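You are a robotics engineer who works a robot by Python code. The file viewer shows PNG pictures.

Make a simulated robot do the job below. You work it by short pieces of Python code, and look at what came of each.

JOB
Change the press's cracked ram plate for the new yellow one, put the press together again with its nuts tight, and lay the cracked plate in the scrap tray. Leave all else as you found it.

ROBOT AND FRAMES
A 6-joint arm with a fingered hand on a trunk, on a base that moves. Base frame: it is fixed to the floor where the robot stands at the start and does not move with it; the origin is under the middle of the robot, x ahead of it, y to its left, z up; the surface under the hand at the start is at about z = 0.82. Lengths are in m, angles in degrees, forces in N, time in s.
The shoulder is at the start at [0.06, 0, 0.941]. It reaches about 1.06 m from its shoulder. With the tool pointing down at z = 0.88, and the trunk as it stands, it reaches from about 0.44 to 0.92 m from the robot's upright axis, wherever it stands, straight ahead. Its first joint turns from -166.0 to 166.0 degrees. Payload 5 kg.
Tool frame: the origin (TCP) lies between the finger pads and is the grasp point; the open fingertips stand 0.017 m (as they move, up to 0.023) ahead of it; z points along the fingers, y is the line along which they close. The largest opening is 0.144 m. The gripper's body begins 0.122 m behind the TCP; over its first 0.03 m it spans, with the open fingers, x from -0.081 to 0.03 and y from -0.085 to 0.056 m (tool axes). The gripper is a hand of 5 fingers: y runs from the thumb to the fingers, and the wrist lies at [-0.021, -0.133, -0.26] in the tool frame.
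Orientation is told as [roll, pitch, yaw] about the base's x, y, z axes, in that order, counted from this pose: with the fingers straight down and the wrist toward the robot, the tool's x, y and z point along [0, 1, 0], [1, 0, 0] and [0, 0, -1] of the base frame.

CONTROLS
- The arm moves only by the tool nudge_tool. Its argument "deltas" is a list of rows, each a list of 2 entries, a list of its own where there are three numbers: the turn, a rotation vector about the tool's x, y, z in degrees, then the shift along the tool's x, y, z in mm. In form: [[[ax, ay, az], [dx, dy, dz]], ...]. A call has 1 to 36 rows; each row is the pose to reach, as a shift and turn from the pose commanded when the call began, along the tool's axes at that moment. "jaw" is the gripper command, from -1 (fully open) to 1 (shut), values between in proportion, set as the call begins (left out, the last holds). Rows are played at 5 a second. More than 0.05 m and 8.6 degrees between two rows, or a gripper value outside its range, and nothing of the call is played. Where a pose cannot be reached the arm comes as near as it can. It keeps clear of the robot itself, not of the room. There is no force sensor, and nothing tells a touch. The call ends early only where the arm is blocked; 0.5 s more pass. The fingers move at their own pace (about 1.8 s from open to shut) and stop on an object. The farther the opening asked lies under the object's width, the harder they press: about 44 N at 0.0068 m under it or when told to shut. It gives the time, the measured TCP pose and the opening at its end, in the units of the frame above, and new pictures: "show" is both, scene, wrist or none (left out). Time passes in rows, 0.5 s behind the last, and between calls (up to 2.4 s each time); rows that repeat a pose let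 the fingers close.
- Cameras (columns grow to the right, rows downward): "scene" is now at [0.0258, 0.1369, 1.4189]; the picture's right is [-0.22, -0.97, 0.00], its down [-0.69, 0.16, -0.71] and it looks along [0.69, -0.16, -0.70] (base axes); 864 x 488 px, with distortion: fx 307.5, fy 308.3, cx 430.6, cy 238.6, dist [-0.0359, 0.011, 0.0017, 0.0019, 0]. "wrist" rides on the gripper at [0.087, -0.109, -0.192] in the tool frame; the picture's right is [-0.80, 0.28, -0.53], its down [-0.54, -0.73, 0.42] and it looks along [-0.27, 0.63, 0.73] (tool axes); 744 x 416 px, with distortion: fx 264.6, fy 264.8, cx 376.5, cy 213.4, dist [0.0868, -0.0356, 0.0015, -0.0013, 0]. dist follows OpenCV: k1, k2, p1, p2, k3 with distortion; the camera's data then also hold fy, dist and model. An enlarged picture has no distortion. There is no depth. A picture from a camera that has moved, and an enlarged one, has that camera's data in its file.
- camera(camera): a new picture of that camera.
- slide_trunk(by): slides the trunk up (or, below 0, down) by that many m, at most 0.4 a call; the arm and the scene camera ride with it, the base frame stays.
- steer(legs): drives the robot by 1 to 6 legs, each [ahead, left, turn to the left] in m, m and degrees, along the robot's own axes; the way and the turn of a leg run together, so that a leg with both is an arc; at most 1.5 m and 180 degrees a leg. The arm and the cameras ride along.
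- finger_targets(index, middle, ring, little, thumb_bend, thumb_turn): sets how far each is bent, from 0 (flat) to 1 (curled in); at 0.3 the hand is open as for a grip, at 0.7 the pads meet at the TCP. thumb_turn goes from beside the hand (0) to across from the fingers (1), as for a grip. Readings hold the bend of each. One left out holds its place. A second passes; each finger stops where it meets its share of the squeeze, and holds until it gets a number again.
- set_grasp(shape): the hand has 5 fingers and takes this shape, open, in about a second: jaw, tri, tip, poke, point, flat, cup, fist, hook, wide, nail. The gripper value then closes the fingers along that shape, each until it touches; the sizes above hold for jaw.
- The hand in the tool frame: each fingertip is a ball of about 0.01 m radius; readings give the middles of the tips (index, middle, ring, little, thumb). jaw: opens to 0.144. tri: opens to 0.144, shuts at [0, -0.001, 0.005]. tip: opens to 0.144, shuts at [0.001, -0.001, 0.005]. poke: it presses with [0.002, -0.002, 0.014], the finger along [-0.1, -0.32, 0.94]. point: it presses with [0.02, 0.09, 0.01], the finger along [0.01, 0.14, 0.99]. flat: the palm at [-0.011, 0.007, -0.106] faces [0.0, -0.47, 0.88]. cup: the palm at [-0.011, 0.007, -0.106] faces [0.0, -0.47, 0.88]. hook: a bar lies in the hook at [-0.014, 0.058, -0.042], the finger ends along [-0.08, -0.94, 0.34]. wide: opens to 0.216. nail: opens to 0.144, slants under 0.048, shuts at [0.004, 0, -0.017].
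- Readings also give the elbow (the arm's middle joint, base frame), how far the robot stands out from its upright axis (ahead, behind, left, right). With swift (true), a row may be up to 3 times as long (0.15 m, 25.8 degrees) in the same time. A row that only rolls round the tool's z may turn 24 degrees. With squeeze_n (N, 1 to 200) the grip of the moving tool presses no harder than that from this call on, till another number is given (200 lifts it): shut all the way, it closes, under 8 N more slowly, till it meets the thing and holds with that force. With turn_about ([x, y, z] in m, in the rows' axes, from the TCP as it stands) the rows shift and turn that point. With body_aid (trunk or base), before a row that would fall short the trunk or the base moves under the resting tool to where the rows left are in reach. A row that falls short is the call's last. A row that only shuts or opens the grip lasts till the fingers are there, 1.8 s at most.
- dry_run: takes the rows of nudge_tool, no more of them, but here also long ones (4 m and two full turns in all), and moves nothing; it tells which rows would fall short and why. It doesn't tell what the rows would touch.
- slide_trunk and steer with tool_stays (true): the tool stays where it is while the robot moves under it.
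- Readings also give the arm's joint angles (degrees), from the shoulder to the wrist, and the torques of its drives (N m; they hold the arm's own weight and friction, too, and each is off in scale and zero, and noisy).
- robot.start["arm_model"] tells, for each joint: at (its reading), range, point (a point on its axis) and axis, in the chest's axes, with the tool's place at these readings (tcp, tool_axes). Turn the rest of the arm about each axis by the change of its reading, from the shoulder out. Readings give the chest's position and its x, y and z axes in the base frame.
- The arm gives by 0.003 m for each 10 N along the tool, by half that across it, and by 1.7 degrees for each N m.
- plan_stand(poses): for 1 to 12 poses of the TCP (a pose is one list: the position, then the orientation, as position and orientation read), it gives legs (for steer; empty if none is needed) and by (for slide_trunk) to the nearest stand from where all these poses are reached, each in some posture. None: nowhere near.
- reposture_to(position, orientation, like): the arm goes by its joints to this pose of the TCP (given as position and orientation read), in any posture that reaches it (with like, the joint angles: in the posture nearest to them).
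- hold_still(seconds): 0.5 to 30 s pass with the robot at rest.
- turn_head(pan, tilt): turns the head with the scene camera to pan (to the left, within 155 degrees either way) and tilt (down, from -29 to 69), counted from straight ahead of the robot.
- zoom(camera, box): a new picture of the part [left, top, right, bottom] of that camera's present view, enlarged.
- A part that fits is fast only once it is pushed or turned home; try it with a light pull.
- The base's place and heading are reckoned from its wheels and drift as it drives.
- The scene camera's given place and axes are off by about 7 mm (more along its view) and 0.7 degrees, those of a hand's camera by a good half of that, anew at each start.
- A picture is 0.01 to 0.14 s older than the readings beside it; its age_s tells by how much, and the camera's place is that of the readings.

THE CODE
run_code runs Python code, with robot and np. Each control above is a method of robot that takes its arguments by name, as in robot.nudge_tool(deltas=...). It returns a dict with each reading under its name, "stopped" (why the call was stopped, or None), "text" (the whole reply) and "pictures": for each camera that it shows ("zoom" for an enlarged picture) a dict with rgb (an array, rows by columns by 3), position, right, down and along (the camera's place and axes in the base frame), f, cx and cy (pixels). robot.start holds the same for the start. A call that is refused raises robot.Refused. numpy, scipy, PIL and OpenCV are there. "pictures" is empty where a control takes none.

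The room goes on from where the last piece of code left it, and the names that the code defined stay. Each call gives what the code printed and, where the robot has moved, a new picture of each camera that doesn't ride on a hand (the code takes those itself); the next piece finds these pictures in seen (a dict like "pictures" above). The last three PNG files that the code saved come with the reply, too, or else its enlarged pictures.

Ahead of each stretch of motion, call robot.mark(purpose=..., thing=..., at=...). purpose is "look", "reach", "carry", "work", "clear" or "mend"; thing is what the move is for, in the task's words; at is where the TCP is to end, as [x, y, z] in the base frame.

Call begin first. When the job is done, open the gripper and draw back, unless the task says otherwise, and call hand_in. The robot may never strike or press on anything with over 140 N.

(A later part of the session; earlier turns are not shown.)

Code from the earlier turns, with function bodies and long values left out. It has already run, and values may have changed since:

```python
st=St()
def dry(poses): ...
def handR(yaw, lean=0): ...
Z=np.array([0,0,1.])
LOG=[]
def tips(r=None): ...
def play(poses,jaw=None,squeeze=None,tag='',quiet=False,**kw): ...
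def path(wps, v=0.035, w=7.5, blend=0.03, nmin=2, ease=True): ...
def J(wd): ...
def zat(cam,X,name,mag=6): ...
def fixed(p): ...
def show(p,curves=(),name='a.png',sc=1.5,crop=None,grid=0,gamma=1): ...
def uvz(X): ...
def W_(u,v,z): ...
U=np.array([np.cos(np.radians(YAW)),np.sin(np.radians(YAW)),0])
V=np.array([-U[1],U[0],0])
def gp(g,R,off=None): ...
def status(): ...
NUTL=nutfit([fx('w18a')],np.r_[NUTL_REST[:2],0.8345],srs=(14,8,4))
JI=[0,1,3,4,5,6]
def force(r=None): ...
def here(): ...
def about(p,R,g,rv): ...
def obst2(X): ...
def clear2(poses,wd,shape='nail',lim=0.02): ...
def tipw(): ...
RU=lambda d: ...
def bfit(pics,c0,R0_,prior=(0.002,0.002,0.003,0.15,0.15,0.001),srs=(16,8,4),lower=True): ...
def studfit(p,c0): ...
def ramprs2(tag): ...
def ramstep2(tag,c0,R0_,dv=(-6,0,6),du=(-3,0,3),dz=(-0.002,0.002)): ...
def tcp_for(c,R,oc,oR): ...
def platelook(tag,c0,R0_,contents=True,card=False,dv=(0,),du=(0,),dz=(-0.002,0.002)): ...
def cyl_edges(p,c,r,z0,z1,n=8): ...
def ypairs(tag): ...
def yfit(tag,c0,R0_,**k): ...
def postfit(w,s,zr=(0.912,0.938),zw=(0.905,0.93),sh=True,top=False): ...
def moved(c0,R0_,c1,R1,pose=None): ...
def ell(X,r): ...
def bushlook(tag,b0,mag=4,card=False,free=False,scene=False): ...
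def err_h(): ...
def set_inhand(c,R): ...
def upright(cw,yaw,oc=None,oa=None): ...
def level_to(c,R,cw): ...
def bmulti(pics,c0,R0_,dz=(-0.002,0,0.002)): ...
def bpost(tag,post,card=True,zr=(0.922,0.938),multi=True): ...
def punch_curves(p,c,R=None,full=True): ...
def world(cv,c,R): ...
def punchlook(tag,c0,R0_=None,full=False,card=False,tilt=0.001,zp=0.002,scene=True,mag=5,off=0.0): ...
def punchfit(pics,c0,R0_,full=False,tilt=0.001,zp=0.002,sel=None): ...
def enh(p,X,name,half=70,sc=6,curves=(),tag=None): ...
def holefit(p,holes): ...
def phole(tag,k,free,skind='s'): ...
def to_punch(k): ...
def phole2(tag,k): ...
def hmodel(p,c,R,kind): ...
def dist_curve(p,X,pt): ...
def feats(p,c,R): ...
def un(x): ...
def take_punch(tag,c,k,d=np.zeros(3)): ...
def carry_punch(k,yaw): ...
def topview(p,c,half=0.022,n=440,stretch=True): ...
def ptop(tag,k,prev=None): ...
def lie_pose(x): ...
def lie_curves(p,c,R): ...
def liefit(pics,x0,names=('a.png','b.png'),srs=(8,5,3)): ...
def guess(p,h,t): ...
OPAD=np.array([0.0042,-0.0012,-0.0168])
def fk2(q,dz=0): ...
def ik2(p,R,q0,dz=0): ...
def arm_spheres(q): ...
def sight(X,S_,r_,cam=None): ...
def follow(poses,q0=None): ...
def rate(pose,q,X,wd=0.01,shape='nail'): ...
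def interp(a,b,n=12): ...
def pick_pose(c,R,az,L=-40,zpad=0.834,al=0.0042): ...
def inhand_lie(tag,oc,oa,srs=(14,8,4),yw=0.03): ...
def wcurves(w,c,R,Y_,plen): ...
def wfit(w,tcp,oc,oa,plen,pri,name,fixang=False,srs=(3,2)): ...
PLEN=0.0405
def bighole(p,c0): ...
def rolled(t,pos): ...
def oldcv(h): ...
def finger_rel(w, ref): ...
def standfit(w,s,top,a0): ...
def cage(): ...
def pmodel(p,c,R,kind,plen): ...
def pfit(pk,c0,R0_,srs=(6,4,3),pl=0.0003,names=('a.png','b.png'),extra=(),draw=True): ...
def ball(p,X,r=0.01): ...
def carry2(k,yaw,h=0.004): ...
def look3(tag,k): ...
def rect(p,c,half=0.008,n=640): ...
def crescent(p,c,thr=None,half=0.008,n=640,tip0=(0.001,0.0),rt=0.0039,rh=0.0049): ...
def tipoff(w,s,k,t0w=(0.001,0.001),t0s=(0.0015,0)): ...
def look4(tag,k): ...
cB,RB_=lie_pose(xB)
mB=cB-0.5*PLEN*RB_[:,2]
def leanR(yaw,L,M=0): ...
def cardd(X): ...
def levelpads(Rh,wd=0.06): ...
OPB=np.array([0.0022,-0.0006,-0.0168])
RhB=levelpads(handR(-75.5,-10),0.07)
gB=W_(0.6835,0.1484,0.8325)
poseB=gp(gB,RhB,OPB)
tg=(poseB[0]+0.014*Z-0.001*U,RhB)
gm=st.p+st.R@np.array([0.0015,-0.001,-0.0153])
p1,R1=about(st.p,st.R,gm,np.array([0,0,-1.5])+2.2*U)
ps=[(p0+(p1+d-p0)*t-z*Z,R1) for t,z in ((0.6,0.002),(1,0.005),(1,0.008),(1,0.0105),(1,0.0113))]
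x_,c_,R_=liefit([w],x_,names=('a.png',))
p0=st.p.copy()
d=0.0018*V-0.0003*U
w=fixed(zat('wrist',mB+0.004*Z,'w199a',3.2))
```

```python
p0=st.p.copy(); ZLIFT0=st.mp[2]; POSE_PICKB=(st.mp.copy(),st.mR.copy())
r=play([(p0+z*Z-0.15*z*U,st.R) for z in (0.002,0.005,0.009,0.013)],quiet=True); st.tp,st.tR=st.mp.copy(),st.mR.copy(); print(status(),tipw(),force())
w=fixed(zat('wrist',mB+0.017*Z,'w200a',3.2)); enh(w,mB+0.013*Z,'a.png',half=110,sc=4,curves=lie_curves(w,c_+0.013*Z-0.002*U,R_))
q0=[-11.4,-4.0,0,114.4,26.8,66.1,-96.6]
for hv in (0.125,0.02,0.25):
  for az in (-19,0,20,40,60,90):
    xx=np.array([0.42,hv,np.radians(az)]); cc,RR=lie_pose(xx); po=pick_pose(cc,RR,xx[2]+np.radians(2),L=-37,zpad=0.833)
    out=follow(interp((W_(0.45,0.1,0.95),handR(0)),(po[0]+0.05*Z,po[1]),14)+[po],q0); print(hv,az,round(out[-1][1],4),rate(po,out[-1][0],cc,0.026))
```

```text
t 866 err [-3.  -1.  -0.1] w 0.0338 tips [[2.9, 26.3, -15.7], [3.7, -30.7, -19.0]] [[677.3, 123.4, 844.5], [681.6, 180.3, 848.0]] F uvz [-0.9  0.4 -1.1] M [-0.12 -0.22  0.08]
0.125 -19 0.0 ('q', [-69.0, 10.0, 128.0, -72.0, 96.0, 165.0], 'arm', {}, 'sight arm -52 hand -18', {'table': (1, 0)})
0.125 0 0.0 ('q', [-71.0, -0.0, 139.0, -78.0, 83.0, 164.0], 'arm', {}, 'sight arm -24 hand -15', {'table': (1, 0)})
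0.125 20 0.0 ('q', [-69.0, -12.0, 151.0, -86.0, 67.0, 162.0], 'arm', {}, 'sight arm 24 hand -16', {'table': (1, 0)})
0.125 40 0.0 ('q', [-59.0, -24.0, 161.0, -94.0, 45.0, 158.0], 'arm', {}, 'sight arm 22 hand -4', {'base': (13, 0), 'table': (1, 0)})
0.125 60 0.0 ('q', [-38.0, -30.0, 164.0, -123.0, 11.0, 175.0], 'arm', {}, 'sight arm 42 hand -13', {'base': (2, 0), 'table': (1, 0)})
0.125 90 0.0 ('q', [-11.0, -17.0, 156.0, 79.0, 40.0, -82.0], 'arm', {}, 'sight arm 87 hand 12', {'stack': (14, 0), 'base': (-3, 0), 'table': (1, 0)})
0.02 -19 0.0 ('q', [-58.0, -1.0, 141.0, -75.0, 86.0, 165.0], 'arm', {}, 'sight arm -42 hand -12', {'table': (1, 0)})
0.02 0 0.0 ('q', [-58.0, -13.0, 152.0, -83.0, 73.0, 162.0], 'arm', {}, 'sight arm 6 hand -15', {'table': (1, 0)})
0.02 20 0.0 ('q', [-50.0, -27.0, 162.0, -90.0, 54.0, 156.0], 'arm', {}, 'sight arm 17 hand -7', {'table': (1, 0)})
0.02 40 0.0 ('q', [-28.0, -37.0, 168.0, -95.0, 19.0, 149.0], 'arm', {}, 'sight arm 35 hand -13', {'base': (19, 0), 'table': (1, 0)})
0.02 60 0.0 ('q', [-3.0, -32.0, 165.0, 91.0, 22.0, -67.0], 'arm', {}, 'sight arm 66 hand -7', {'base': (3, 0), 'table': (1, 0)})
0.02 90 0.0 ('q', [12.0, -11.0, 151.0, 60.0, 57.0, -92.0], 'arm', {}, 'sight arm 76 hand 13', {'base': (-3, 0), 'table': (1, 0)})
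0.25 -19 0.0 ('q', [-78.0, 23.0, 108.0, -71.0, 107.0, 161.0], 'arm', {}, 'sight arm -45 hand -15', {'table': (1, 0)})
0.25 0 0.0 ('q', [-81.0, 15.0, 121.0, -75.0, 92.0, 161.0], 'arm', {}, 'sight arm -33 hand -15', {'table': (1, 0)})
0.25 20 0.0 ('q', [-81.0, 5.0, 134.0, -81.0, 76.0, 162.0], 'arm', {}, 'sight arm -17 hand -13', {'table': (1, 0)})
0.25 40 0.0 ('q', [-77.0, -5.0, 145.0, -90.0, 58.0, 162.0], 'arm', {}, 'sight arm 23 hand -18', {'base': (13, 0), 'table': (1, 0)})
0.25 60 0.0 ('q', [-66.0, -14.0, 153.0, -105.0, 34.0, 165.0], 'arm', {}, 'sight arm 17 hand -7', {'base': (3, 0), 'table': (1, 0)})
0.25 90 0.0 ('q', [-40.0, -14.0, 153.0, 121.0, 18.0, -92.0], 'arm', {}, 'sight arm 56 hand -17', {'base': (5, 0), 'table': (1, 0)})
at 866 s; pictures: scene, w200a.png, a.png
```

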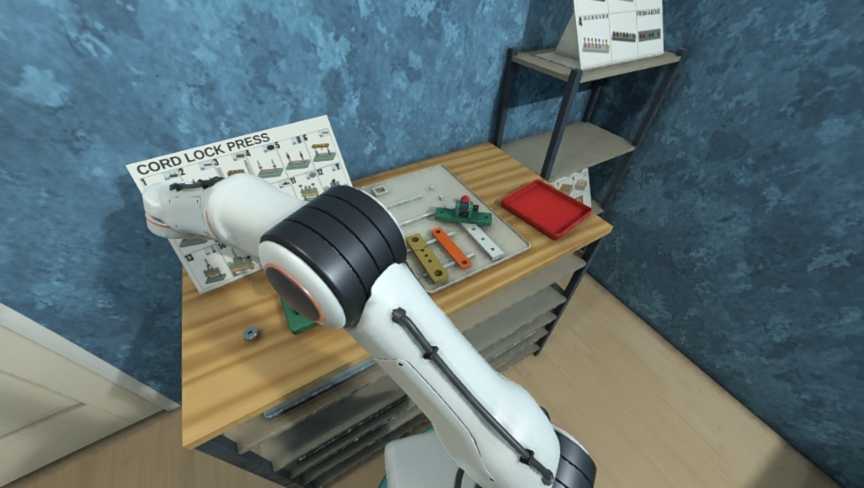

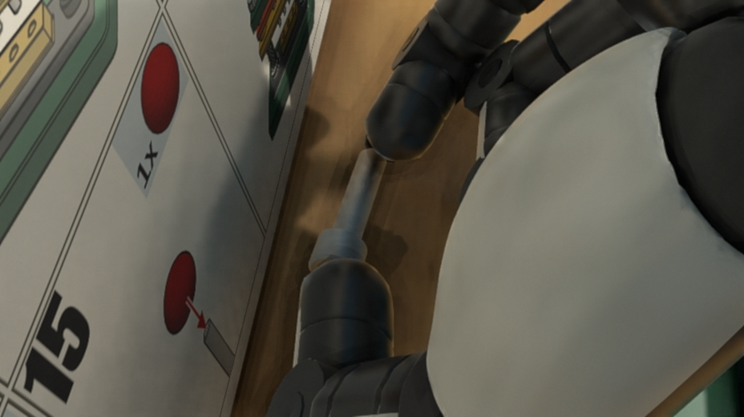

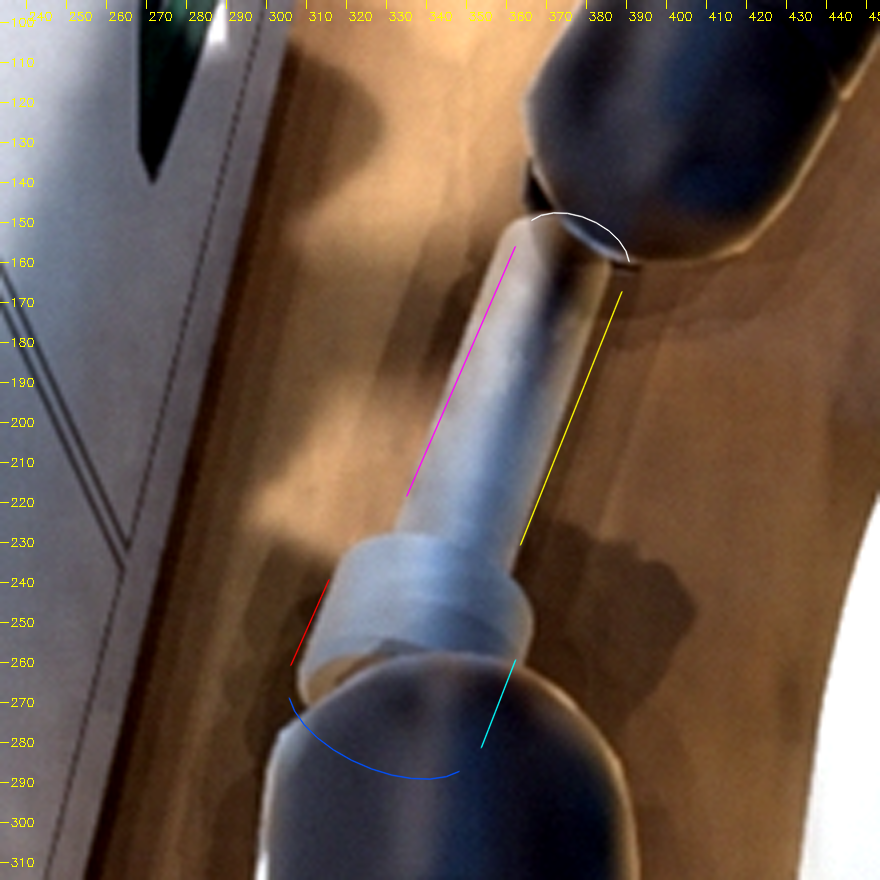

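```python
qn=np.array(st.r['joint angles'],float); cand=[]
for hu in (0.45,0.56,0.60,0.62,0.64):
  for hv in (0.10,0.16,0.22,0.26,0.30,0.34):
    for az in (-80,-65,-50,-35,-20,-5,10,25):
        xx=np.array([hu,hv,np.radians(az)]); cc,RR=lie_pose(xx); po=pick_pose(cc,RR,xx[2],L=-37,zpad=0.833)
        ends=np.array([cc+0.012*RR[:,2],cc-(PLEN+0.012)*RR[:,2]]); dmin=min(float(d.min()) for n,d in obst2(ends).items() if n!='table')
        cl=clear2([po],0.026,lim=0.05); cl.pop('table',None); m=min([v[0] for v in cl.values()]+[50])
        if m<12 or dmin<0.018: continue
        out=follow(interp((st.p+0.1*Z,st.R),(po[0]+0.05*Z,po[1]),6)+[po],qn); q,e=out[-1]
        if e<1e-3 and abs(q[6])<169 and q[3]<144: cand.append((hu,hv,az,m,round(dmin*1000),q[JI].round(0).tolist(),rate(po,q,cc,0.026)[3]))
for c__ in cand: print(c__)
```

```text
(0.45, 0.26, -20, 26, 21, [-75.0, 28.0, 101.0, -72.0, 110.0, 158.0], {})
(0.45, 0.3, -65, 27, 32, [-66.0, 50.0, 63.0, -122.0, 201.0, 106.0], {})
(0.45, 0.3, -50, 35, 25, [-70.0, 45.0, 72.0, -76.0, 143.0, 151.0], {})
(0.45, 0.3, 10, 24, 20, [-81.0, 18.0, 115.0, -77.0, 88.0, 158.0], {})
(0.45, 0.3, 25, 19, 33, [-80.0, 11.0, 125.0, -82.0, 75.0, 159.0], {})
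(0.45, 0.34, -50, 50, 26, [-72.0, 51.0, 62.0, -85.0, 154.0, 142.0], {})
(0.45, 0.34, -35, 50, 26, [-76.0, 44.0, 73.0, -78.0, 136.0, 148.0], {})
(0.45, 0.34, -20, 50, 32, [-79.0, 38.0, 85.0, -75.0, 120.0, 152.0], {})
(0.45, 0.34, -5, 50, 43, [-81.0, 30.0, 97.0, -75.0, 106.0, 154.0], {})
(0.45, 0.34, 10, 38, 57, [-83.0, 23.0, 108.0, -77.0, 92.0, 156.0], {})
(0.45, 0.34, 25, 27, 70, [-83.0, 16.0, 119.0, -81.0, 78.0, 157.0], {})
(0.6, 0.34, -35, 22, 37, [-66.0, 64.0, 38.0, -101.0, 153.0, 117.0], {})
(0.6, 0.34, -20, 22, 29, [-68.0, 52.0, 61.0, -84.0, 123.0, 136.0], {})
at 866 s; pictures: none, as the robot has not moved
```

```python
xL=np.array([0.600,0.332,np.radians(-20)]); cL,RL=lie_pose(xL)
# command that held the punch on the bench at the pick
cmd0=(LOG[-2]['cp'].copy(),LOG[-2]['cR'].copy()); print(cmd0[0],POSE_PICKB[0])
layB=moved(cB,RB_,cL,RL,pose=cmd0); layB=(layB[0]+0.0008*Z,layB[1])
xm=np.array([0.645,0.255,np.radians(-68)]); cm,Rm=lie_pose(xm); midB=moved(cB,RB_,cm,Rm,pose=cmd0)
ps=path([(midB[0]+0.022*Z,midB[1]),(layB[0]+0.016*Z,layB[1]),(layB[0]+0.004*Z,layB[1])],v=0.016,w=5,blend=0.02)
print(len(ps),clear2(ps,0.035,lim=0.03)); out=follow(ps); print(out[-1][0].round(0),max(e for q,e in out),[rate(po,q,cL,0.035)[3] for po,(q,e) in list(zip(ps,out))[::4]])
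print(dry(ps))
```

```text
[0.6105 0.3433 0.8157] [0.6093 0.3427 0.8157]
19 {'stack': (23, 3), 'table': (8, 18), 'card': (10, 18), 'studL': (24, 4), 'postL': (25, 4), 'bushL': (27, 5)}
[-54.  20.   0. 103. -54.  41.  78.] 8.5080227359924e-07 [{}, {}, {}, {}, {}]
every row is in reach
fingertips at the last pose, as now bent (base frame): [[0.521, 0.491, 0.836], [0.491, 0.465, 0.897], [0.488, 0.44, 0.903], [0.487, 0.424, 0.908], [0.465, 0.491, 0.838]]
at 866 s; pictures: scene
```

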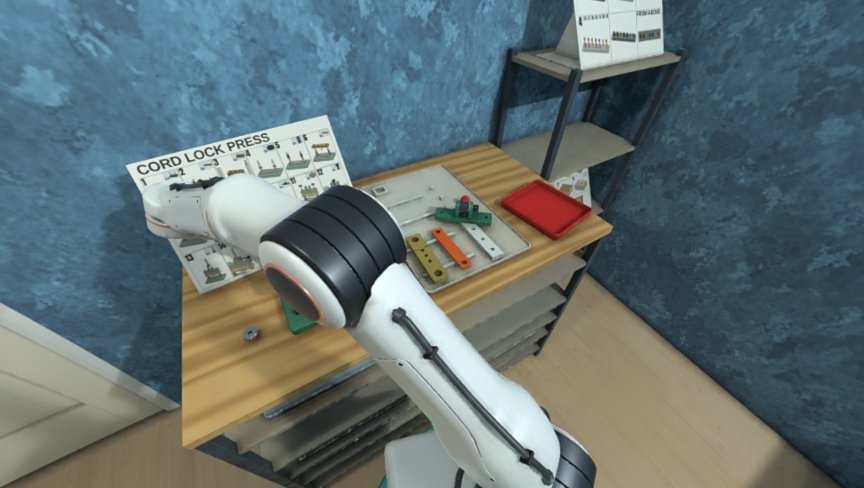

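```python
layB=(layB[0]-0.003*U,layB[1]); xL[0]-=0.003; cL,RL=lie_pose(xL)
ps=path([(midB[0]+0.022*Z,midB[1]),(layB[0]+0.016*Z,layB[1]),(layB[0]+0.003*Z,layB[1])],v=0.016,w=5,blend=0.02)
robot.mark(purpose='mend',thing='dropped punch: lay it clear of the card',at=[float(x) for x in layB[0]])
r=play(ps); st.tp,st.tR=st.mp.copy(),st.mR.copy(); print(status(),tipw(),force())
r=play([(layB[0]+0.0012*Z,layB[1]),(layB[0]-0.0003*Z,layB[1])],quiet=True); st.tp,st.tR=st.mp.copy(),st.mR.copy(); print(status(),tipw(),force())
w=fixed(zat('wrist',cL-0.02*RL[:,2],'w201a',3.2)); enh(w,cL-0.02*RL[:,2],'a.png',half=110,sc=4,curves=lie_curves(w,cL,RL))
s=fixed(zat('scene',cL-0.02*RL[:,2],'s201a',6))
```

```text
t 870.1 pos [0.4916, 0.4892, 0.8179] ori [9.9, 0.7, -0.1] w 0.0328 | err mm [-1.1 -1.2 -1.6] deg [-0.03  0.23 -0.36] stopped: None
t 870 err [-1.1 -1.2 -1.6] w 0.0328 tips [[2.9, 26.3, -15.7], [3.3, -28.7, -17.9]] [[638.5, 316.5, 833.5], [586.0, 332.6, 836.5]] F uvz [ 0.3  0.6 -1.5] M [0.05 0.39 0.03]
t 871 err [-0.1 -0.1  1.4] w 0.0332 tips [[2.9, 26.3, -15.7], [3.3, -28.7, -17.9]] [[639.7, 317.1, 833.3], [587.2, 333.5, 836.1]] F uvz [-1.5 -0.6  3.8] M [0.42 0.28 0.36]
at 871 s; pictures: scene, w201a.png, a.png, s201a.png
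```

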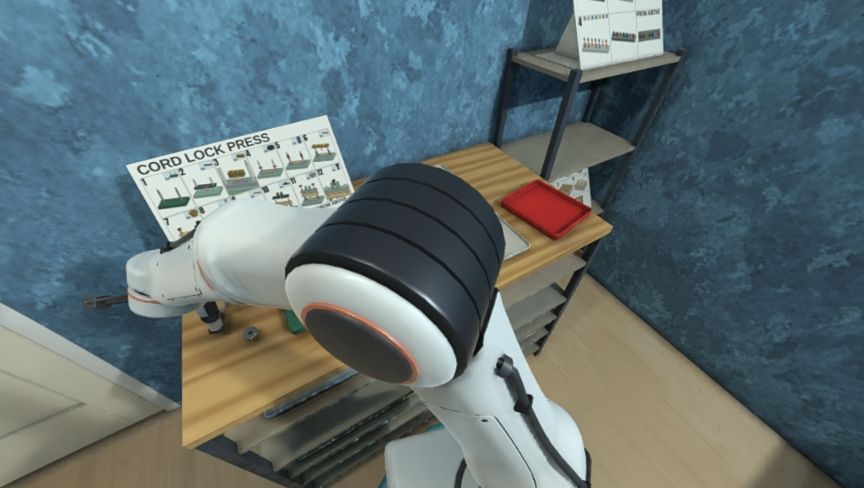

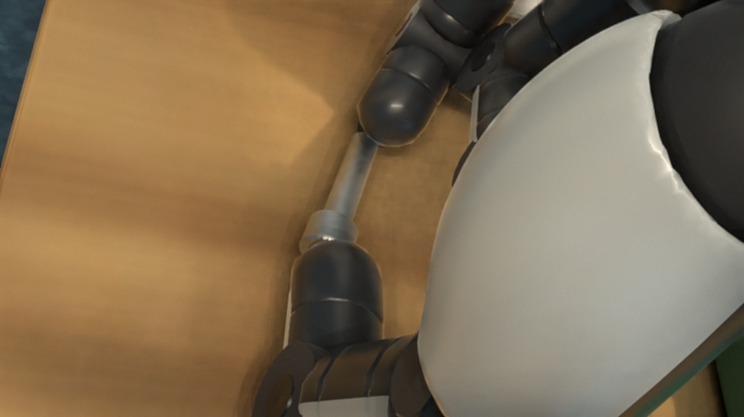

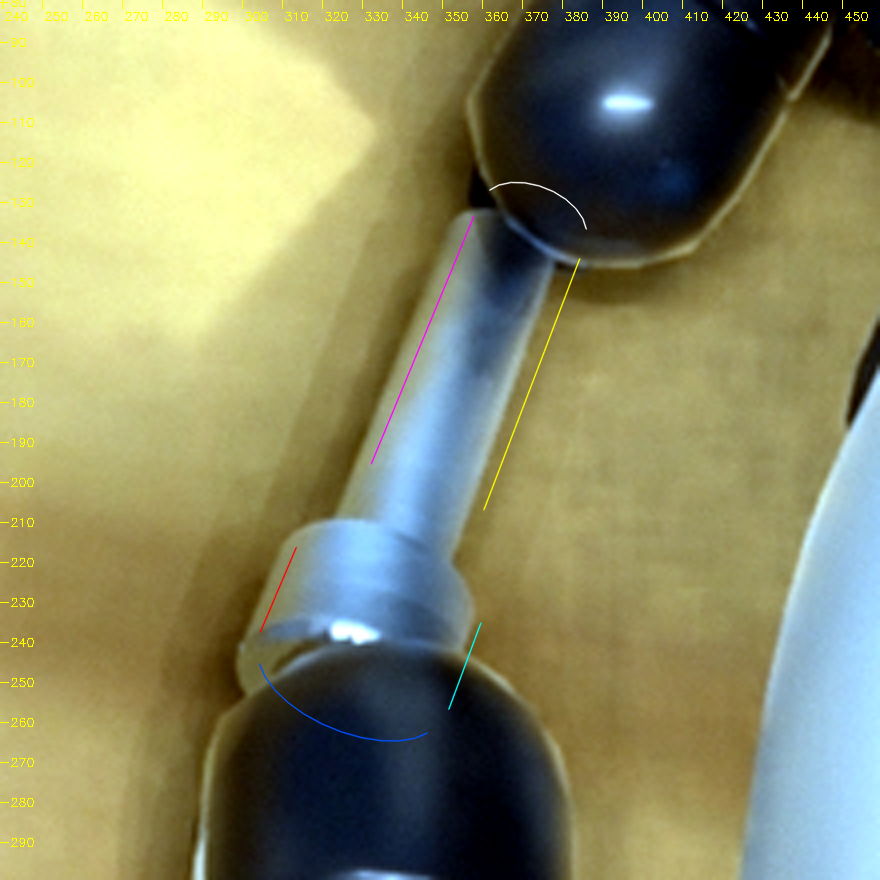

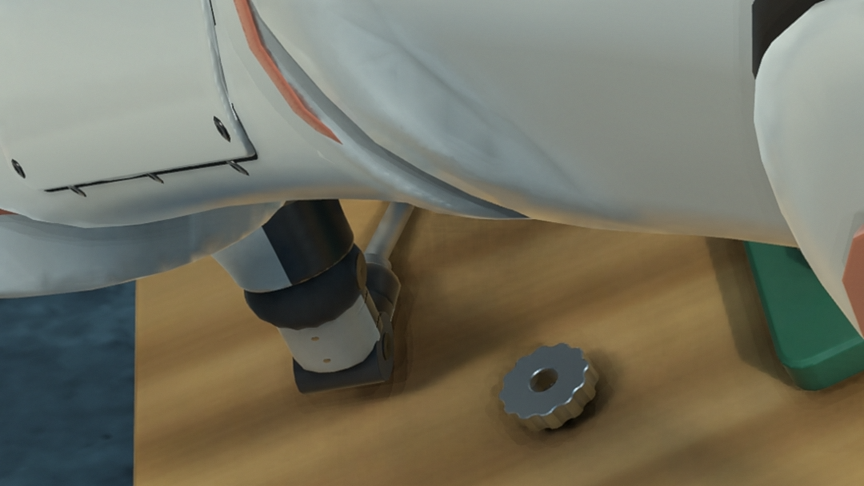

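```python
r=play([here()]*3,jaw=J(0.047),quiet=True); print(status(),force())
r=play([(st.p+z*Z,st.R) for z in (0.003,0.010,0.020,0.028)],quiet=True); st.tp,st.tR=st.mp.copy(),st.mR.copy(); print(status(),tipw(),force())
w=fixed(zat('wrist',cL-0.02*RL[:,2],'w202a',3.2)); x_,c_,R_=liefit([w],xL,names=('a.png',),srs=(12,8,5,3))
s=fixed(zat('scene',cL-0.02*RL[:,2],'s202a',6)); show(s,lie_curves(s,c_,R_),'b.png',sc=1.2)
```

```text
t 873 err [-1.5 -0.7 -0.3] w 0.0447 tips [[1.9, 33.8, -15.8], [2.4, -36.0, -17.8]] F uvz [-0.7  0.3 -0.7] M [0.16 0.2  0.09]
t 874 err [ 0.2  0.8 -0.7] w 0.0447 tips [[1.9, 33.8, -15.8], [2.4, -36.0, -17.8]] [[647.1, 314.7, 859.0], [580.6, 335.6, 861.8]] F uvz [-1.7 -0.1  0.1] M [ 0.1  -0.03 -0.01]
fit: n 50 med|res| 0.68
 lying: top [600.1 333.8 827.1] az -21.6 tip [637.7 319.  824. ]
at 874 s; pictures: scene, a.png, s202a.png, b.png
```

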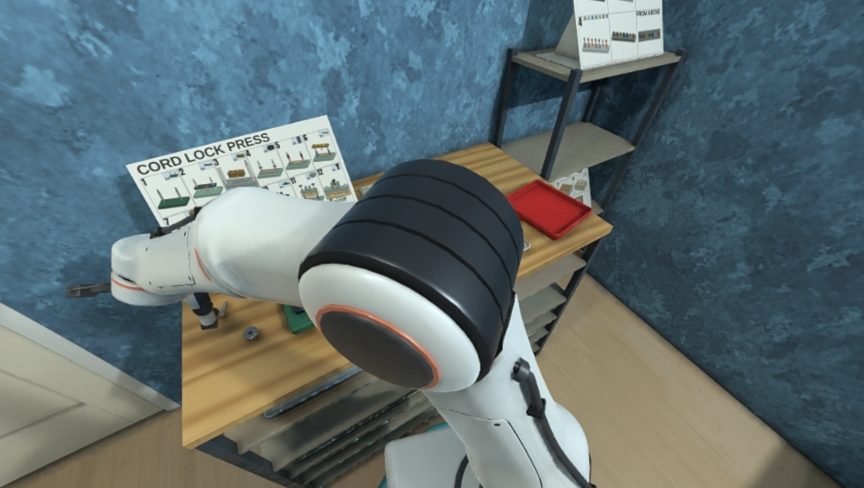

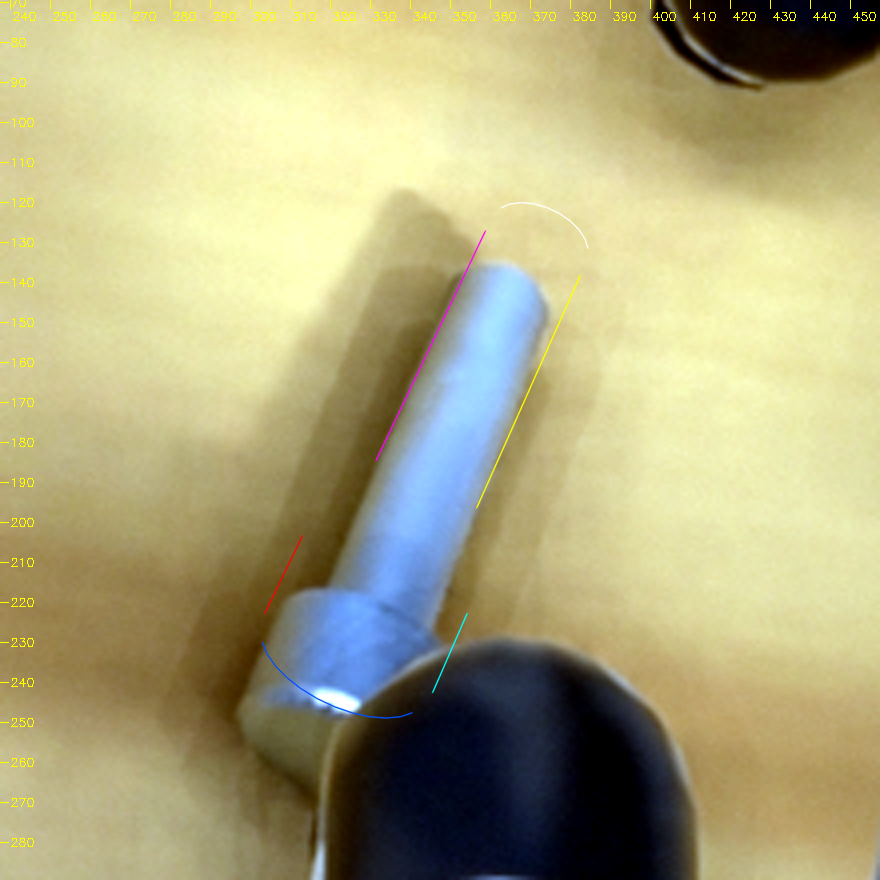

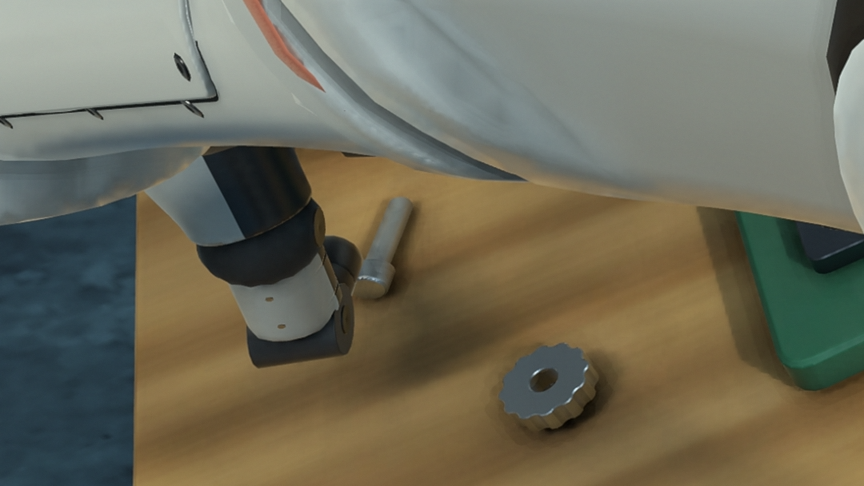

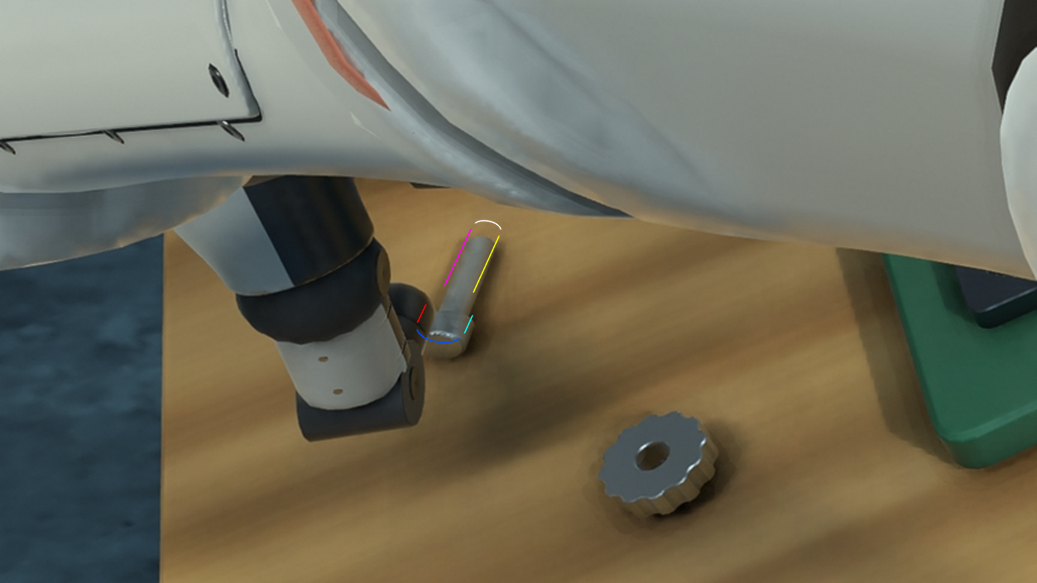

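```python
x_,c_,R_=liefit([w,s],[0.5945,0.336,np.radians(-21.6)],names=('a.png','b.png'),srs=(5,3))
print(NUTL)
po=pick_pose(c_,R_,x_[2]+np.radians(2),L=-37,zpad=0.833); hv=(po[0]+0.022*Z,po[1])
xm=handR(-48,-22); gm=c_+0.05*Z
ps=path([gp(gm,xm,OPAD),hv],v=0.02,w=8,blend=0.02)
print(len(ps),clear2(ps,0.045,lim=0.04),clear2([po],0.026,lim=0.04)); out=follow(ps+[po]); print(out[-1][0].round(0),max(e for q,e in out),[rate(p_,q,cL,0.035)[3] for p_,(q,e) in list(zip(ps,out))[::3]])
print(dry(ps+[po]))
```

```text
fit: n 113 med|res| 0.82
 lying: top [594.  334.8 827.1] az -19.8 tip [632.  321.2 824. ]
[0.4167 0.4187 0.835 ]
14 {'stack': (38, 4), 'table': (23, 13), 'card': (23, 0), 'nutL': (23, 11)} {'table': (1, 0), 'nutL': (13, 0)}
[-68.  49.   0.  66. -82. 119. 139.] 4.977578746539942e-09 [{}, {}, {}, {}, {}]
every row is in reach
fingertips at the last pose, as now bent (base frame): [[0.472, 0.458, 0.831], [0.43, 0.5, 0.862], [0.405, 0.504, 0.857], [0.387, 0.506, 0.856], [0.472, 0.527, 0.831]]
at 874 s; pictures: scene, a.png, b.png
```

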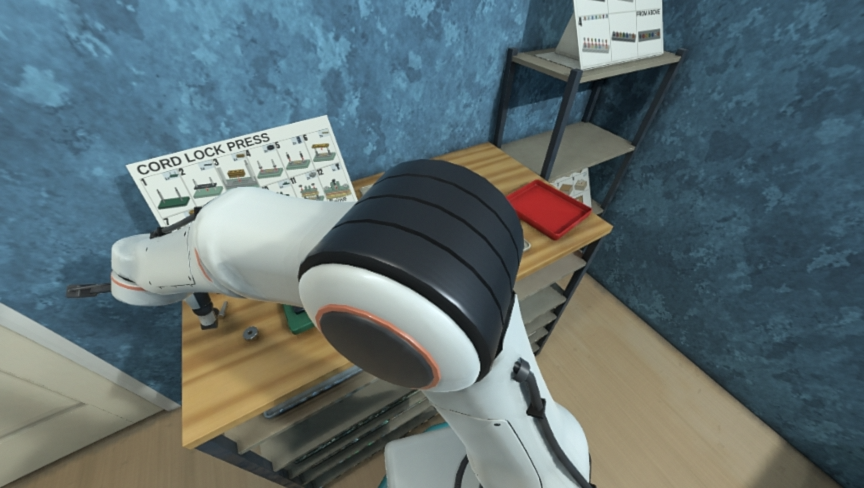

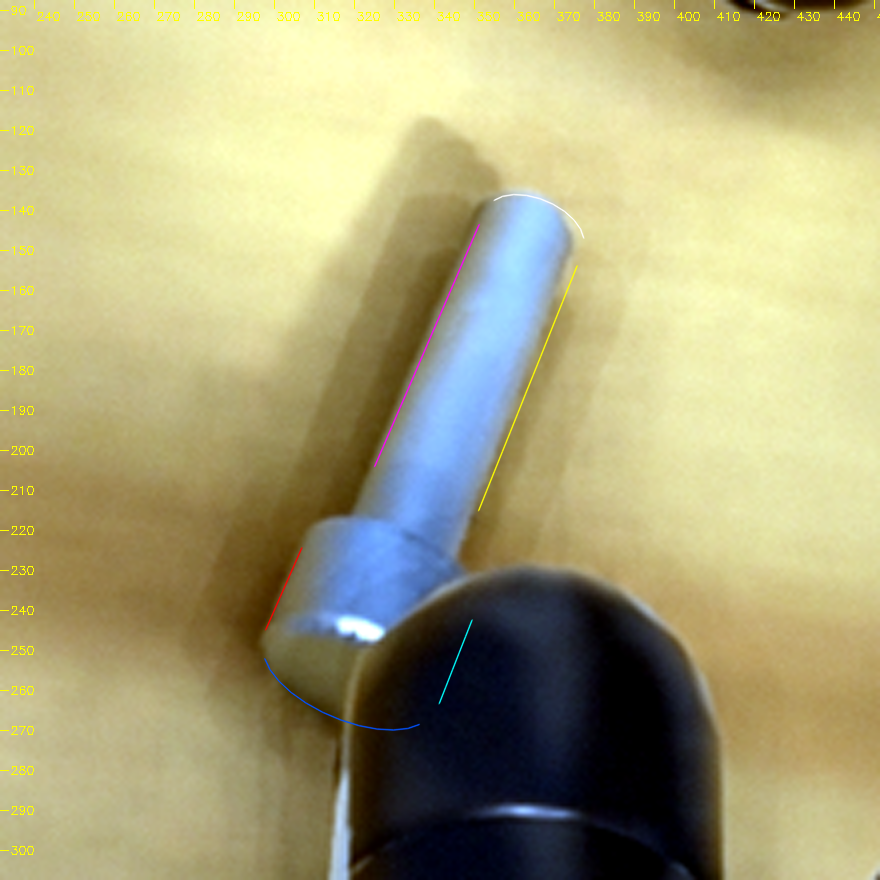

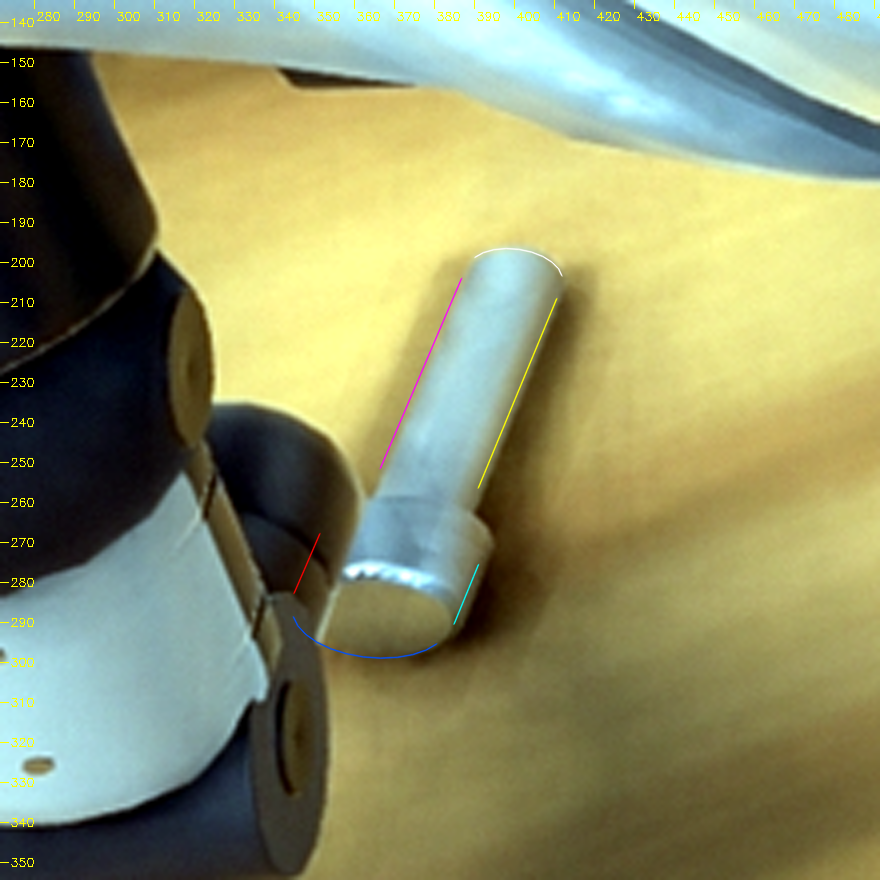

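```python
s202=s
robot.mark(purpose='reach',thing='punch',at=[float(x) for x in po[0]])
hv=(po[0]+0.016*Z,po[1])
ps=path([gp(gm,xm,OPAD),hv],v=0.02,w=8,blend=0.02)
r=play(ps,jaw=J(0.026)); st.tp,st.tR=st.mp.copy(),st.mR.copy(); print(status(),tipw(),force())
w=fixed(zat('wrist',c_-0.015*R_[:,2],'w203a',3.2)); x2,c2,R2=liefit([w],x_,names=('a.png',))
```

```text
t 877.4 pos [0.4813, 0.4942, 0.8314] ori [37.0, -1.5, -91.2] w 0.0273 | err mm [ 0.3  2.2 -1.7] deg [ 0.01 -0.   -0.4 ] stopped: None
t 877 err [ 0.3  2.2 -1.7] w 0.0273 tips [[3.4, 23.8, -16.4], [3.3, -24.5, -18.4]] [[590.7, 311.9, 847.2], [604.5, 358.2, 847.4]] F uvz [-0.6 -1.3 -1.3] M [-0.21 -0.05 -0.05]
fit: n 55 med|res| 0.26
 lying: top [594.5 334.2 827.1] az -18.7 tip [632.8 321.2 824. ]
at 877 s; pictures: scene, w203a.png, a.png
```

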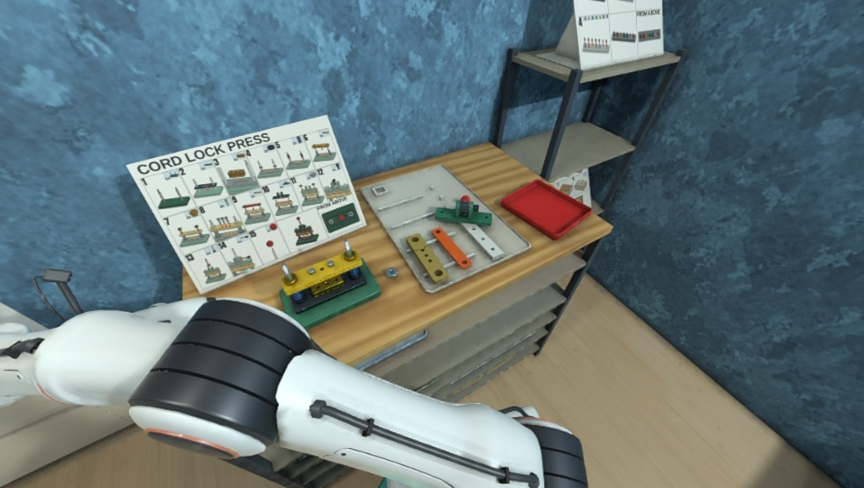

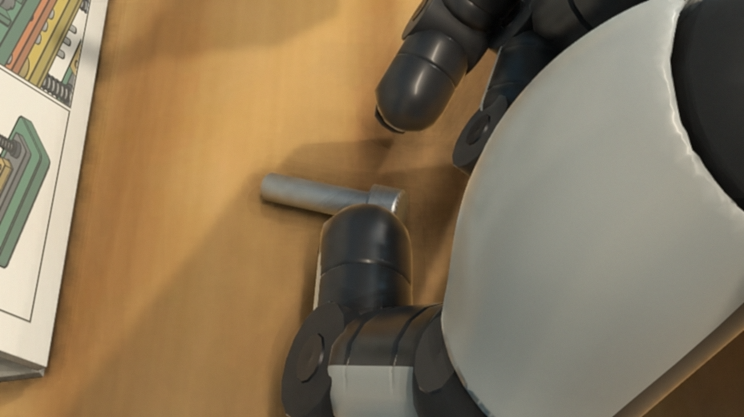

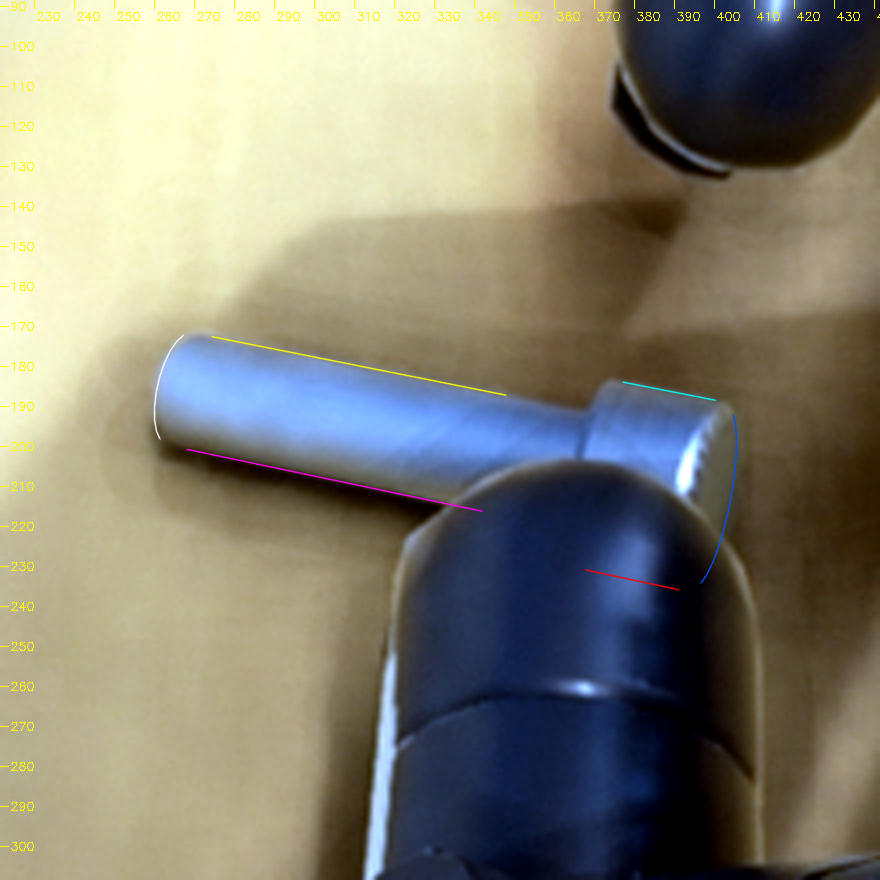

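```python
g=c2-0.0042*R2[:,2]; pm=st.mp+st.mR@OPAD; d=g-pm; d[2]=0; print(uvz(d))
p0=st.p.copy(); d*=0.9
r=play([(p0+d*t-z*Z,st.R) for t,z in ((0.5,0.003),(1,0.007),(1,0.011),(1,0.014),(1,0.0152))],quiet=True); st.tp,st.tR=st.mp.copy(),st.mR.copy(); print(status(),tipw(),force())
w=fixed(zat('wrist',c_-0.015*R_[:,2],'w204a',3.2)); x2,c2,R2=liefit([w],x2,names=('a.png',))
g=c2-0.0042*R2[:,2]; pm=st.mp+st.mR@OPAD; print('to go',(uvz(g-pm)*1000).round(1))
```

```text
[-0.0003 -0.0027  0.    ]
t 879 err [-0.9 -0.6  0.6] w 0.0273 tips [[3.4, 23.8, -16.4], [3.3, -24.5, -18.4]] [[588.5, 307.1, 834.2], [602.2, 353.4, 834.5]] F uvz [-0.4 -0.9 -1. ] M [-0.21 -0.14  0.05]
fit: n 62 med|res| 0.3
 lying: top [594.4 334.8 827.1] az -18.7 tip [632.6 321.9 824. ]
to go [ 1.7  2.7 -7.6]
at 879 s; pictures: scene, w204a.png, a.png
```

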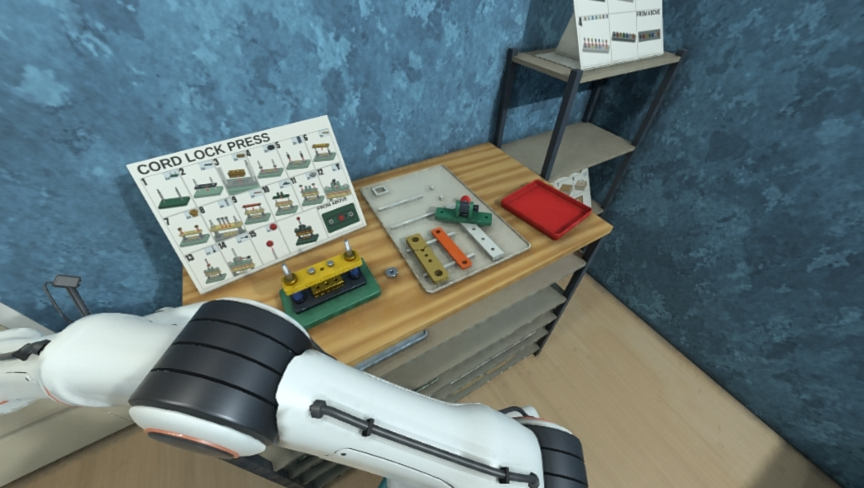

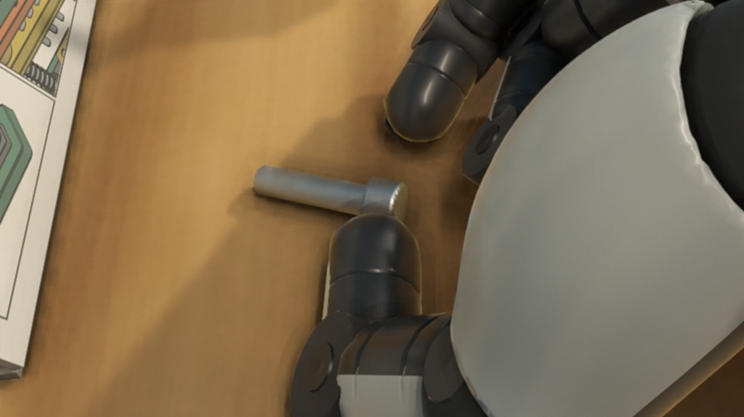

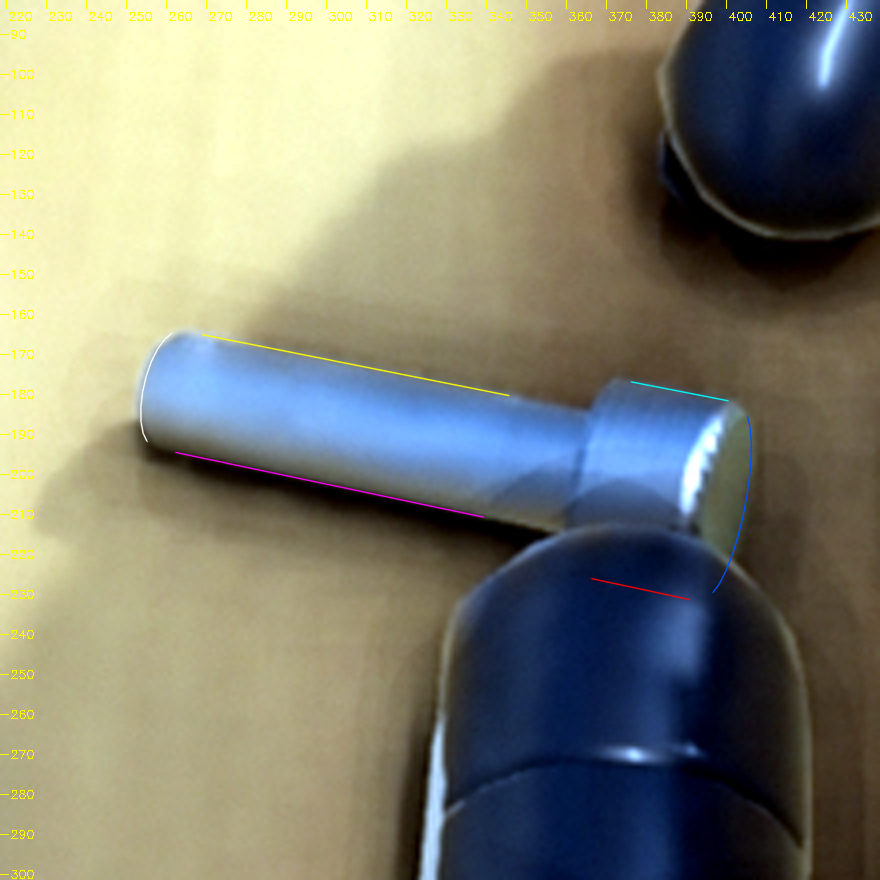

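```python
p0=st.p.copy(); d=0.0011*U+0.0019*V
r=play([(p0+d-0.0004*Z,st.R),(p0+d-0.0013*Z,st.R)],quiet=True); st.tp,st.tR=st.mp.copy(),st.mR.copy(); print(status(),tipw(),force())
w=fixed(zat('wrist',c_-0.015*R_[:,2],'w205a',3.2)); x2,c2,R2=liefit([w],x2,names=('a.png',))
g=c2-0.0042*R2[:,2]; pm=st.mp+st.mR@OPAD; e=g-pm; print('to go',(uvz(e)*1000).round(1),'along',e@R2[:,2])
if abs(e[:2]@R2[:2,2])<0.0016 and np.linalg.norm(e[:2])<0.0028 and pm[2]<0.8342:
    r=play([here()]*6,jaw=1,squeeze=5,quiet=True); st.tp,st.tR=st.mp.copy(),st.mR.copy(); print(status(),tipw(),force())
    set_inhand(c2,R2); print(st.oc,st.oa)
    robot.mark(purpose='carry',thing='punch',at=[float(x) for x in W_(0.455,-0.124,0.86)])
    r=play([(st.p+z*Z,st.R) for z in (0.002,0.006,0.012)],quiet=True); st.tp,st.tR=st.mp.copy(),st.mR.copy(); print(status(),tipw(),force())
    w=fixed(zat('wrist',c_-0.015*R_[:,2]+0.012*Z,'w206a',3.2))
    o1,a1,l1=wfit(w,(st.tp,st.tR),st.oc,st.oa,PLEN,[0.002,0.002,0.002,0.08,0.08,0.0003],'b.png',srs=(8,5,3))
```

```text
t 879 err [-0.3 -0.9 -0.2] w 0.0273 tips [[3.4, 23.8, -16.4], [3.3, -24.5, -18.4]] [[590.2, 308.4, 832.2], [603.8, 354.8, 832.5]] F uvz [-1.  -0.5  2.7] M [-0.24 -0.08  0.22]
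fit: n 64 med|res| 0.32
 lying: top [593.  334.8 827.1] az -18.5 tip [631.3 322.  824. ]
to go [-1.3  1.3 -5.5] along 0.0012631545165451554
at 879 s; pictures: scene, w205a.png, a.png
```

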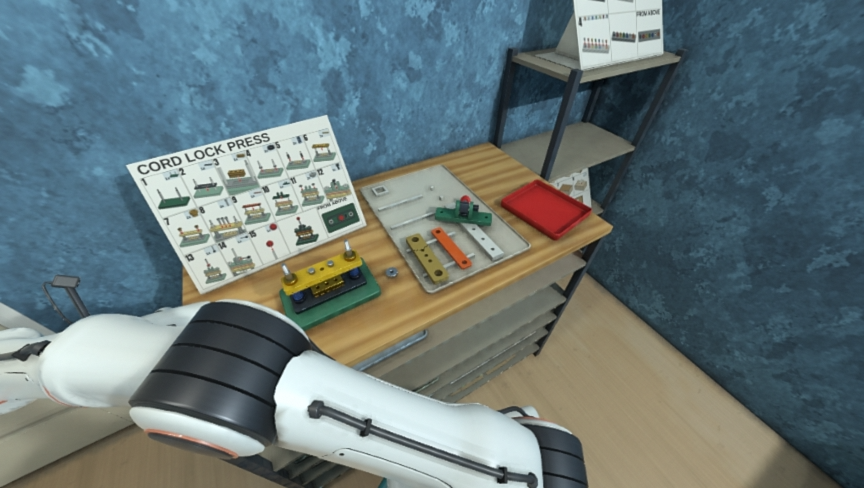

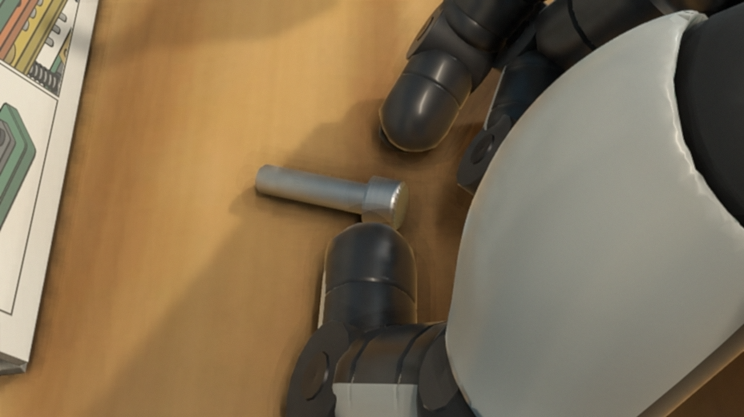

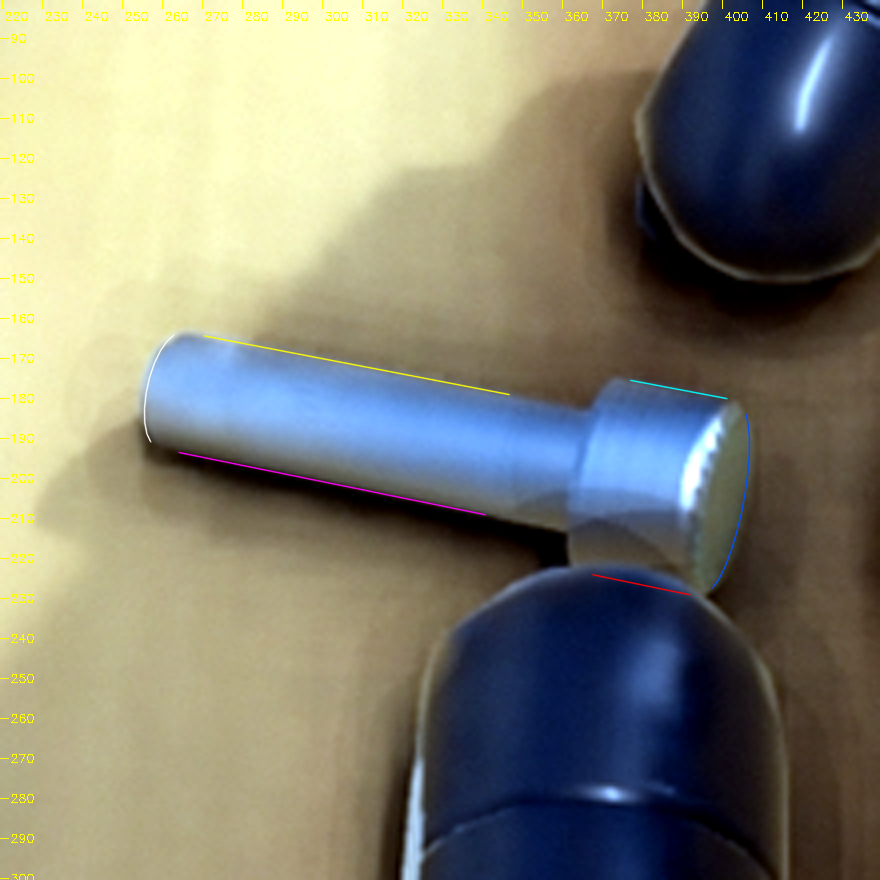

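```python
r=play([here()]*6,jaw=1,squeeze=5,quiet=True); st.tp,st.tR=st.mp.copy(),st.mR.copy(); print(status(),tipw(),force())
set_inhand(c2,R2); print(st.oc,st.oa)
robot.mark(purpose='carry',thing='punch',at=[float(x) for x in W_(0.455,-0.124,0.86)])
r=play([(st.p+z*Z,st.R) for z in (0.002,0.006,0.012)],quiet=True); st.tp,st.tR=st.mp.copy(),st.mR.copy(); print(status(),tipw(),force())
w=fixed(zat('wrist',c_-0.015*R_[:,2]+0.012*Z,'w206a',3.2))
o1,a1,l1=wfit(w,(st.tp,st.tR),st.oc,st.oa,PLEN,[0.002,0.002,0.002,0.08,0.08,0.0003],'b.png',srs=(8,5,3))
```

```text
t 882 err [-0.3 -0.9 -0.7] w 0.0066 tips [[5.7, 11.1, -16.2], [2.3, -15.3, -17.7]] [[595.9, 320.0, 832.6], [600.6, 346.2, 831.0]] F uvz [-1.4 -1.   2.1] M [-0.13  0.06  0.03]
[-0.0033 -0.0022 -0.0166] [-0.75   -0.0101 -0.6613]
t 883 err [-0.6 -0.5 -1.3] w 0.0045 tips [[4.5, 10.9, -14.1], [2.3, -15.3, -17.7]] [[596.1, 320.5, 841.6], [600.4, 346.7, 842.4]] F uvz [-0.  -1.4 -2.6] M [ 0.03 -0.17  0.1 ]
fit: n 42 med|res| 0.48
oc [-0.0008 -0.002  -0.0199] oa [-0.647   0.0321 -0.7618] len 0.04046048132461912
at 883 s; pictures: scene, w206a.png, b.png
```

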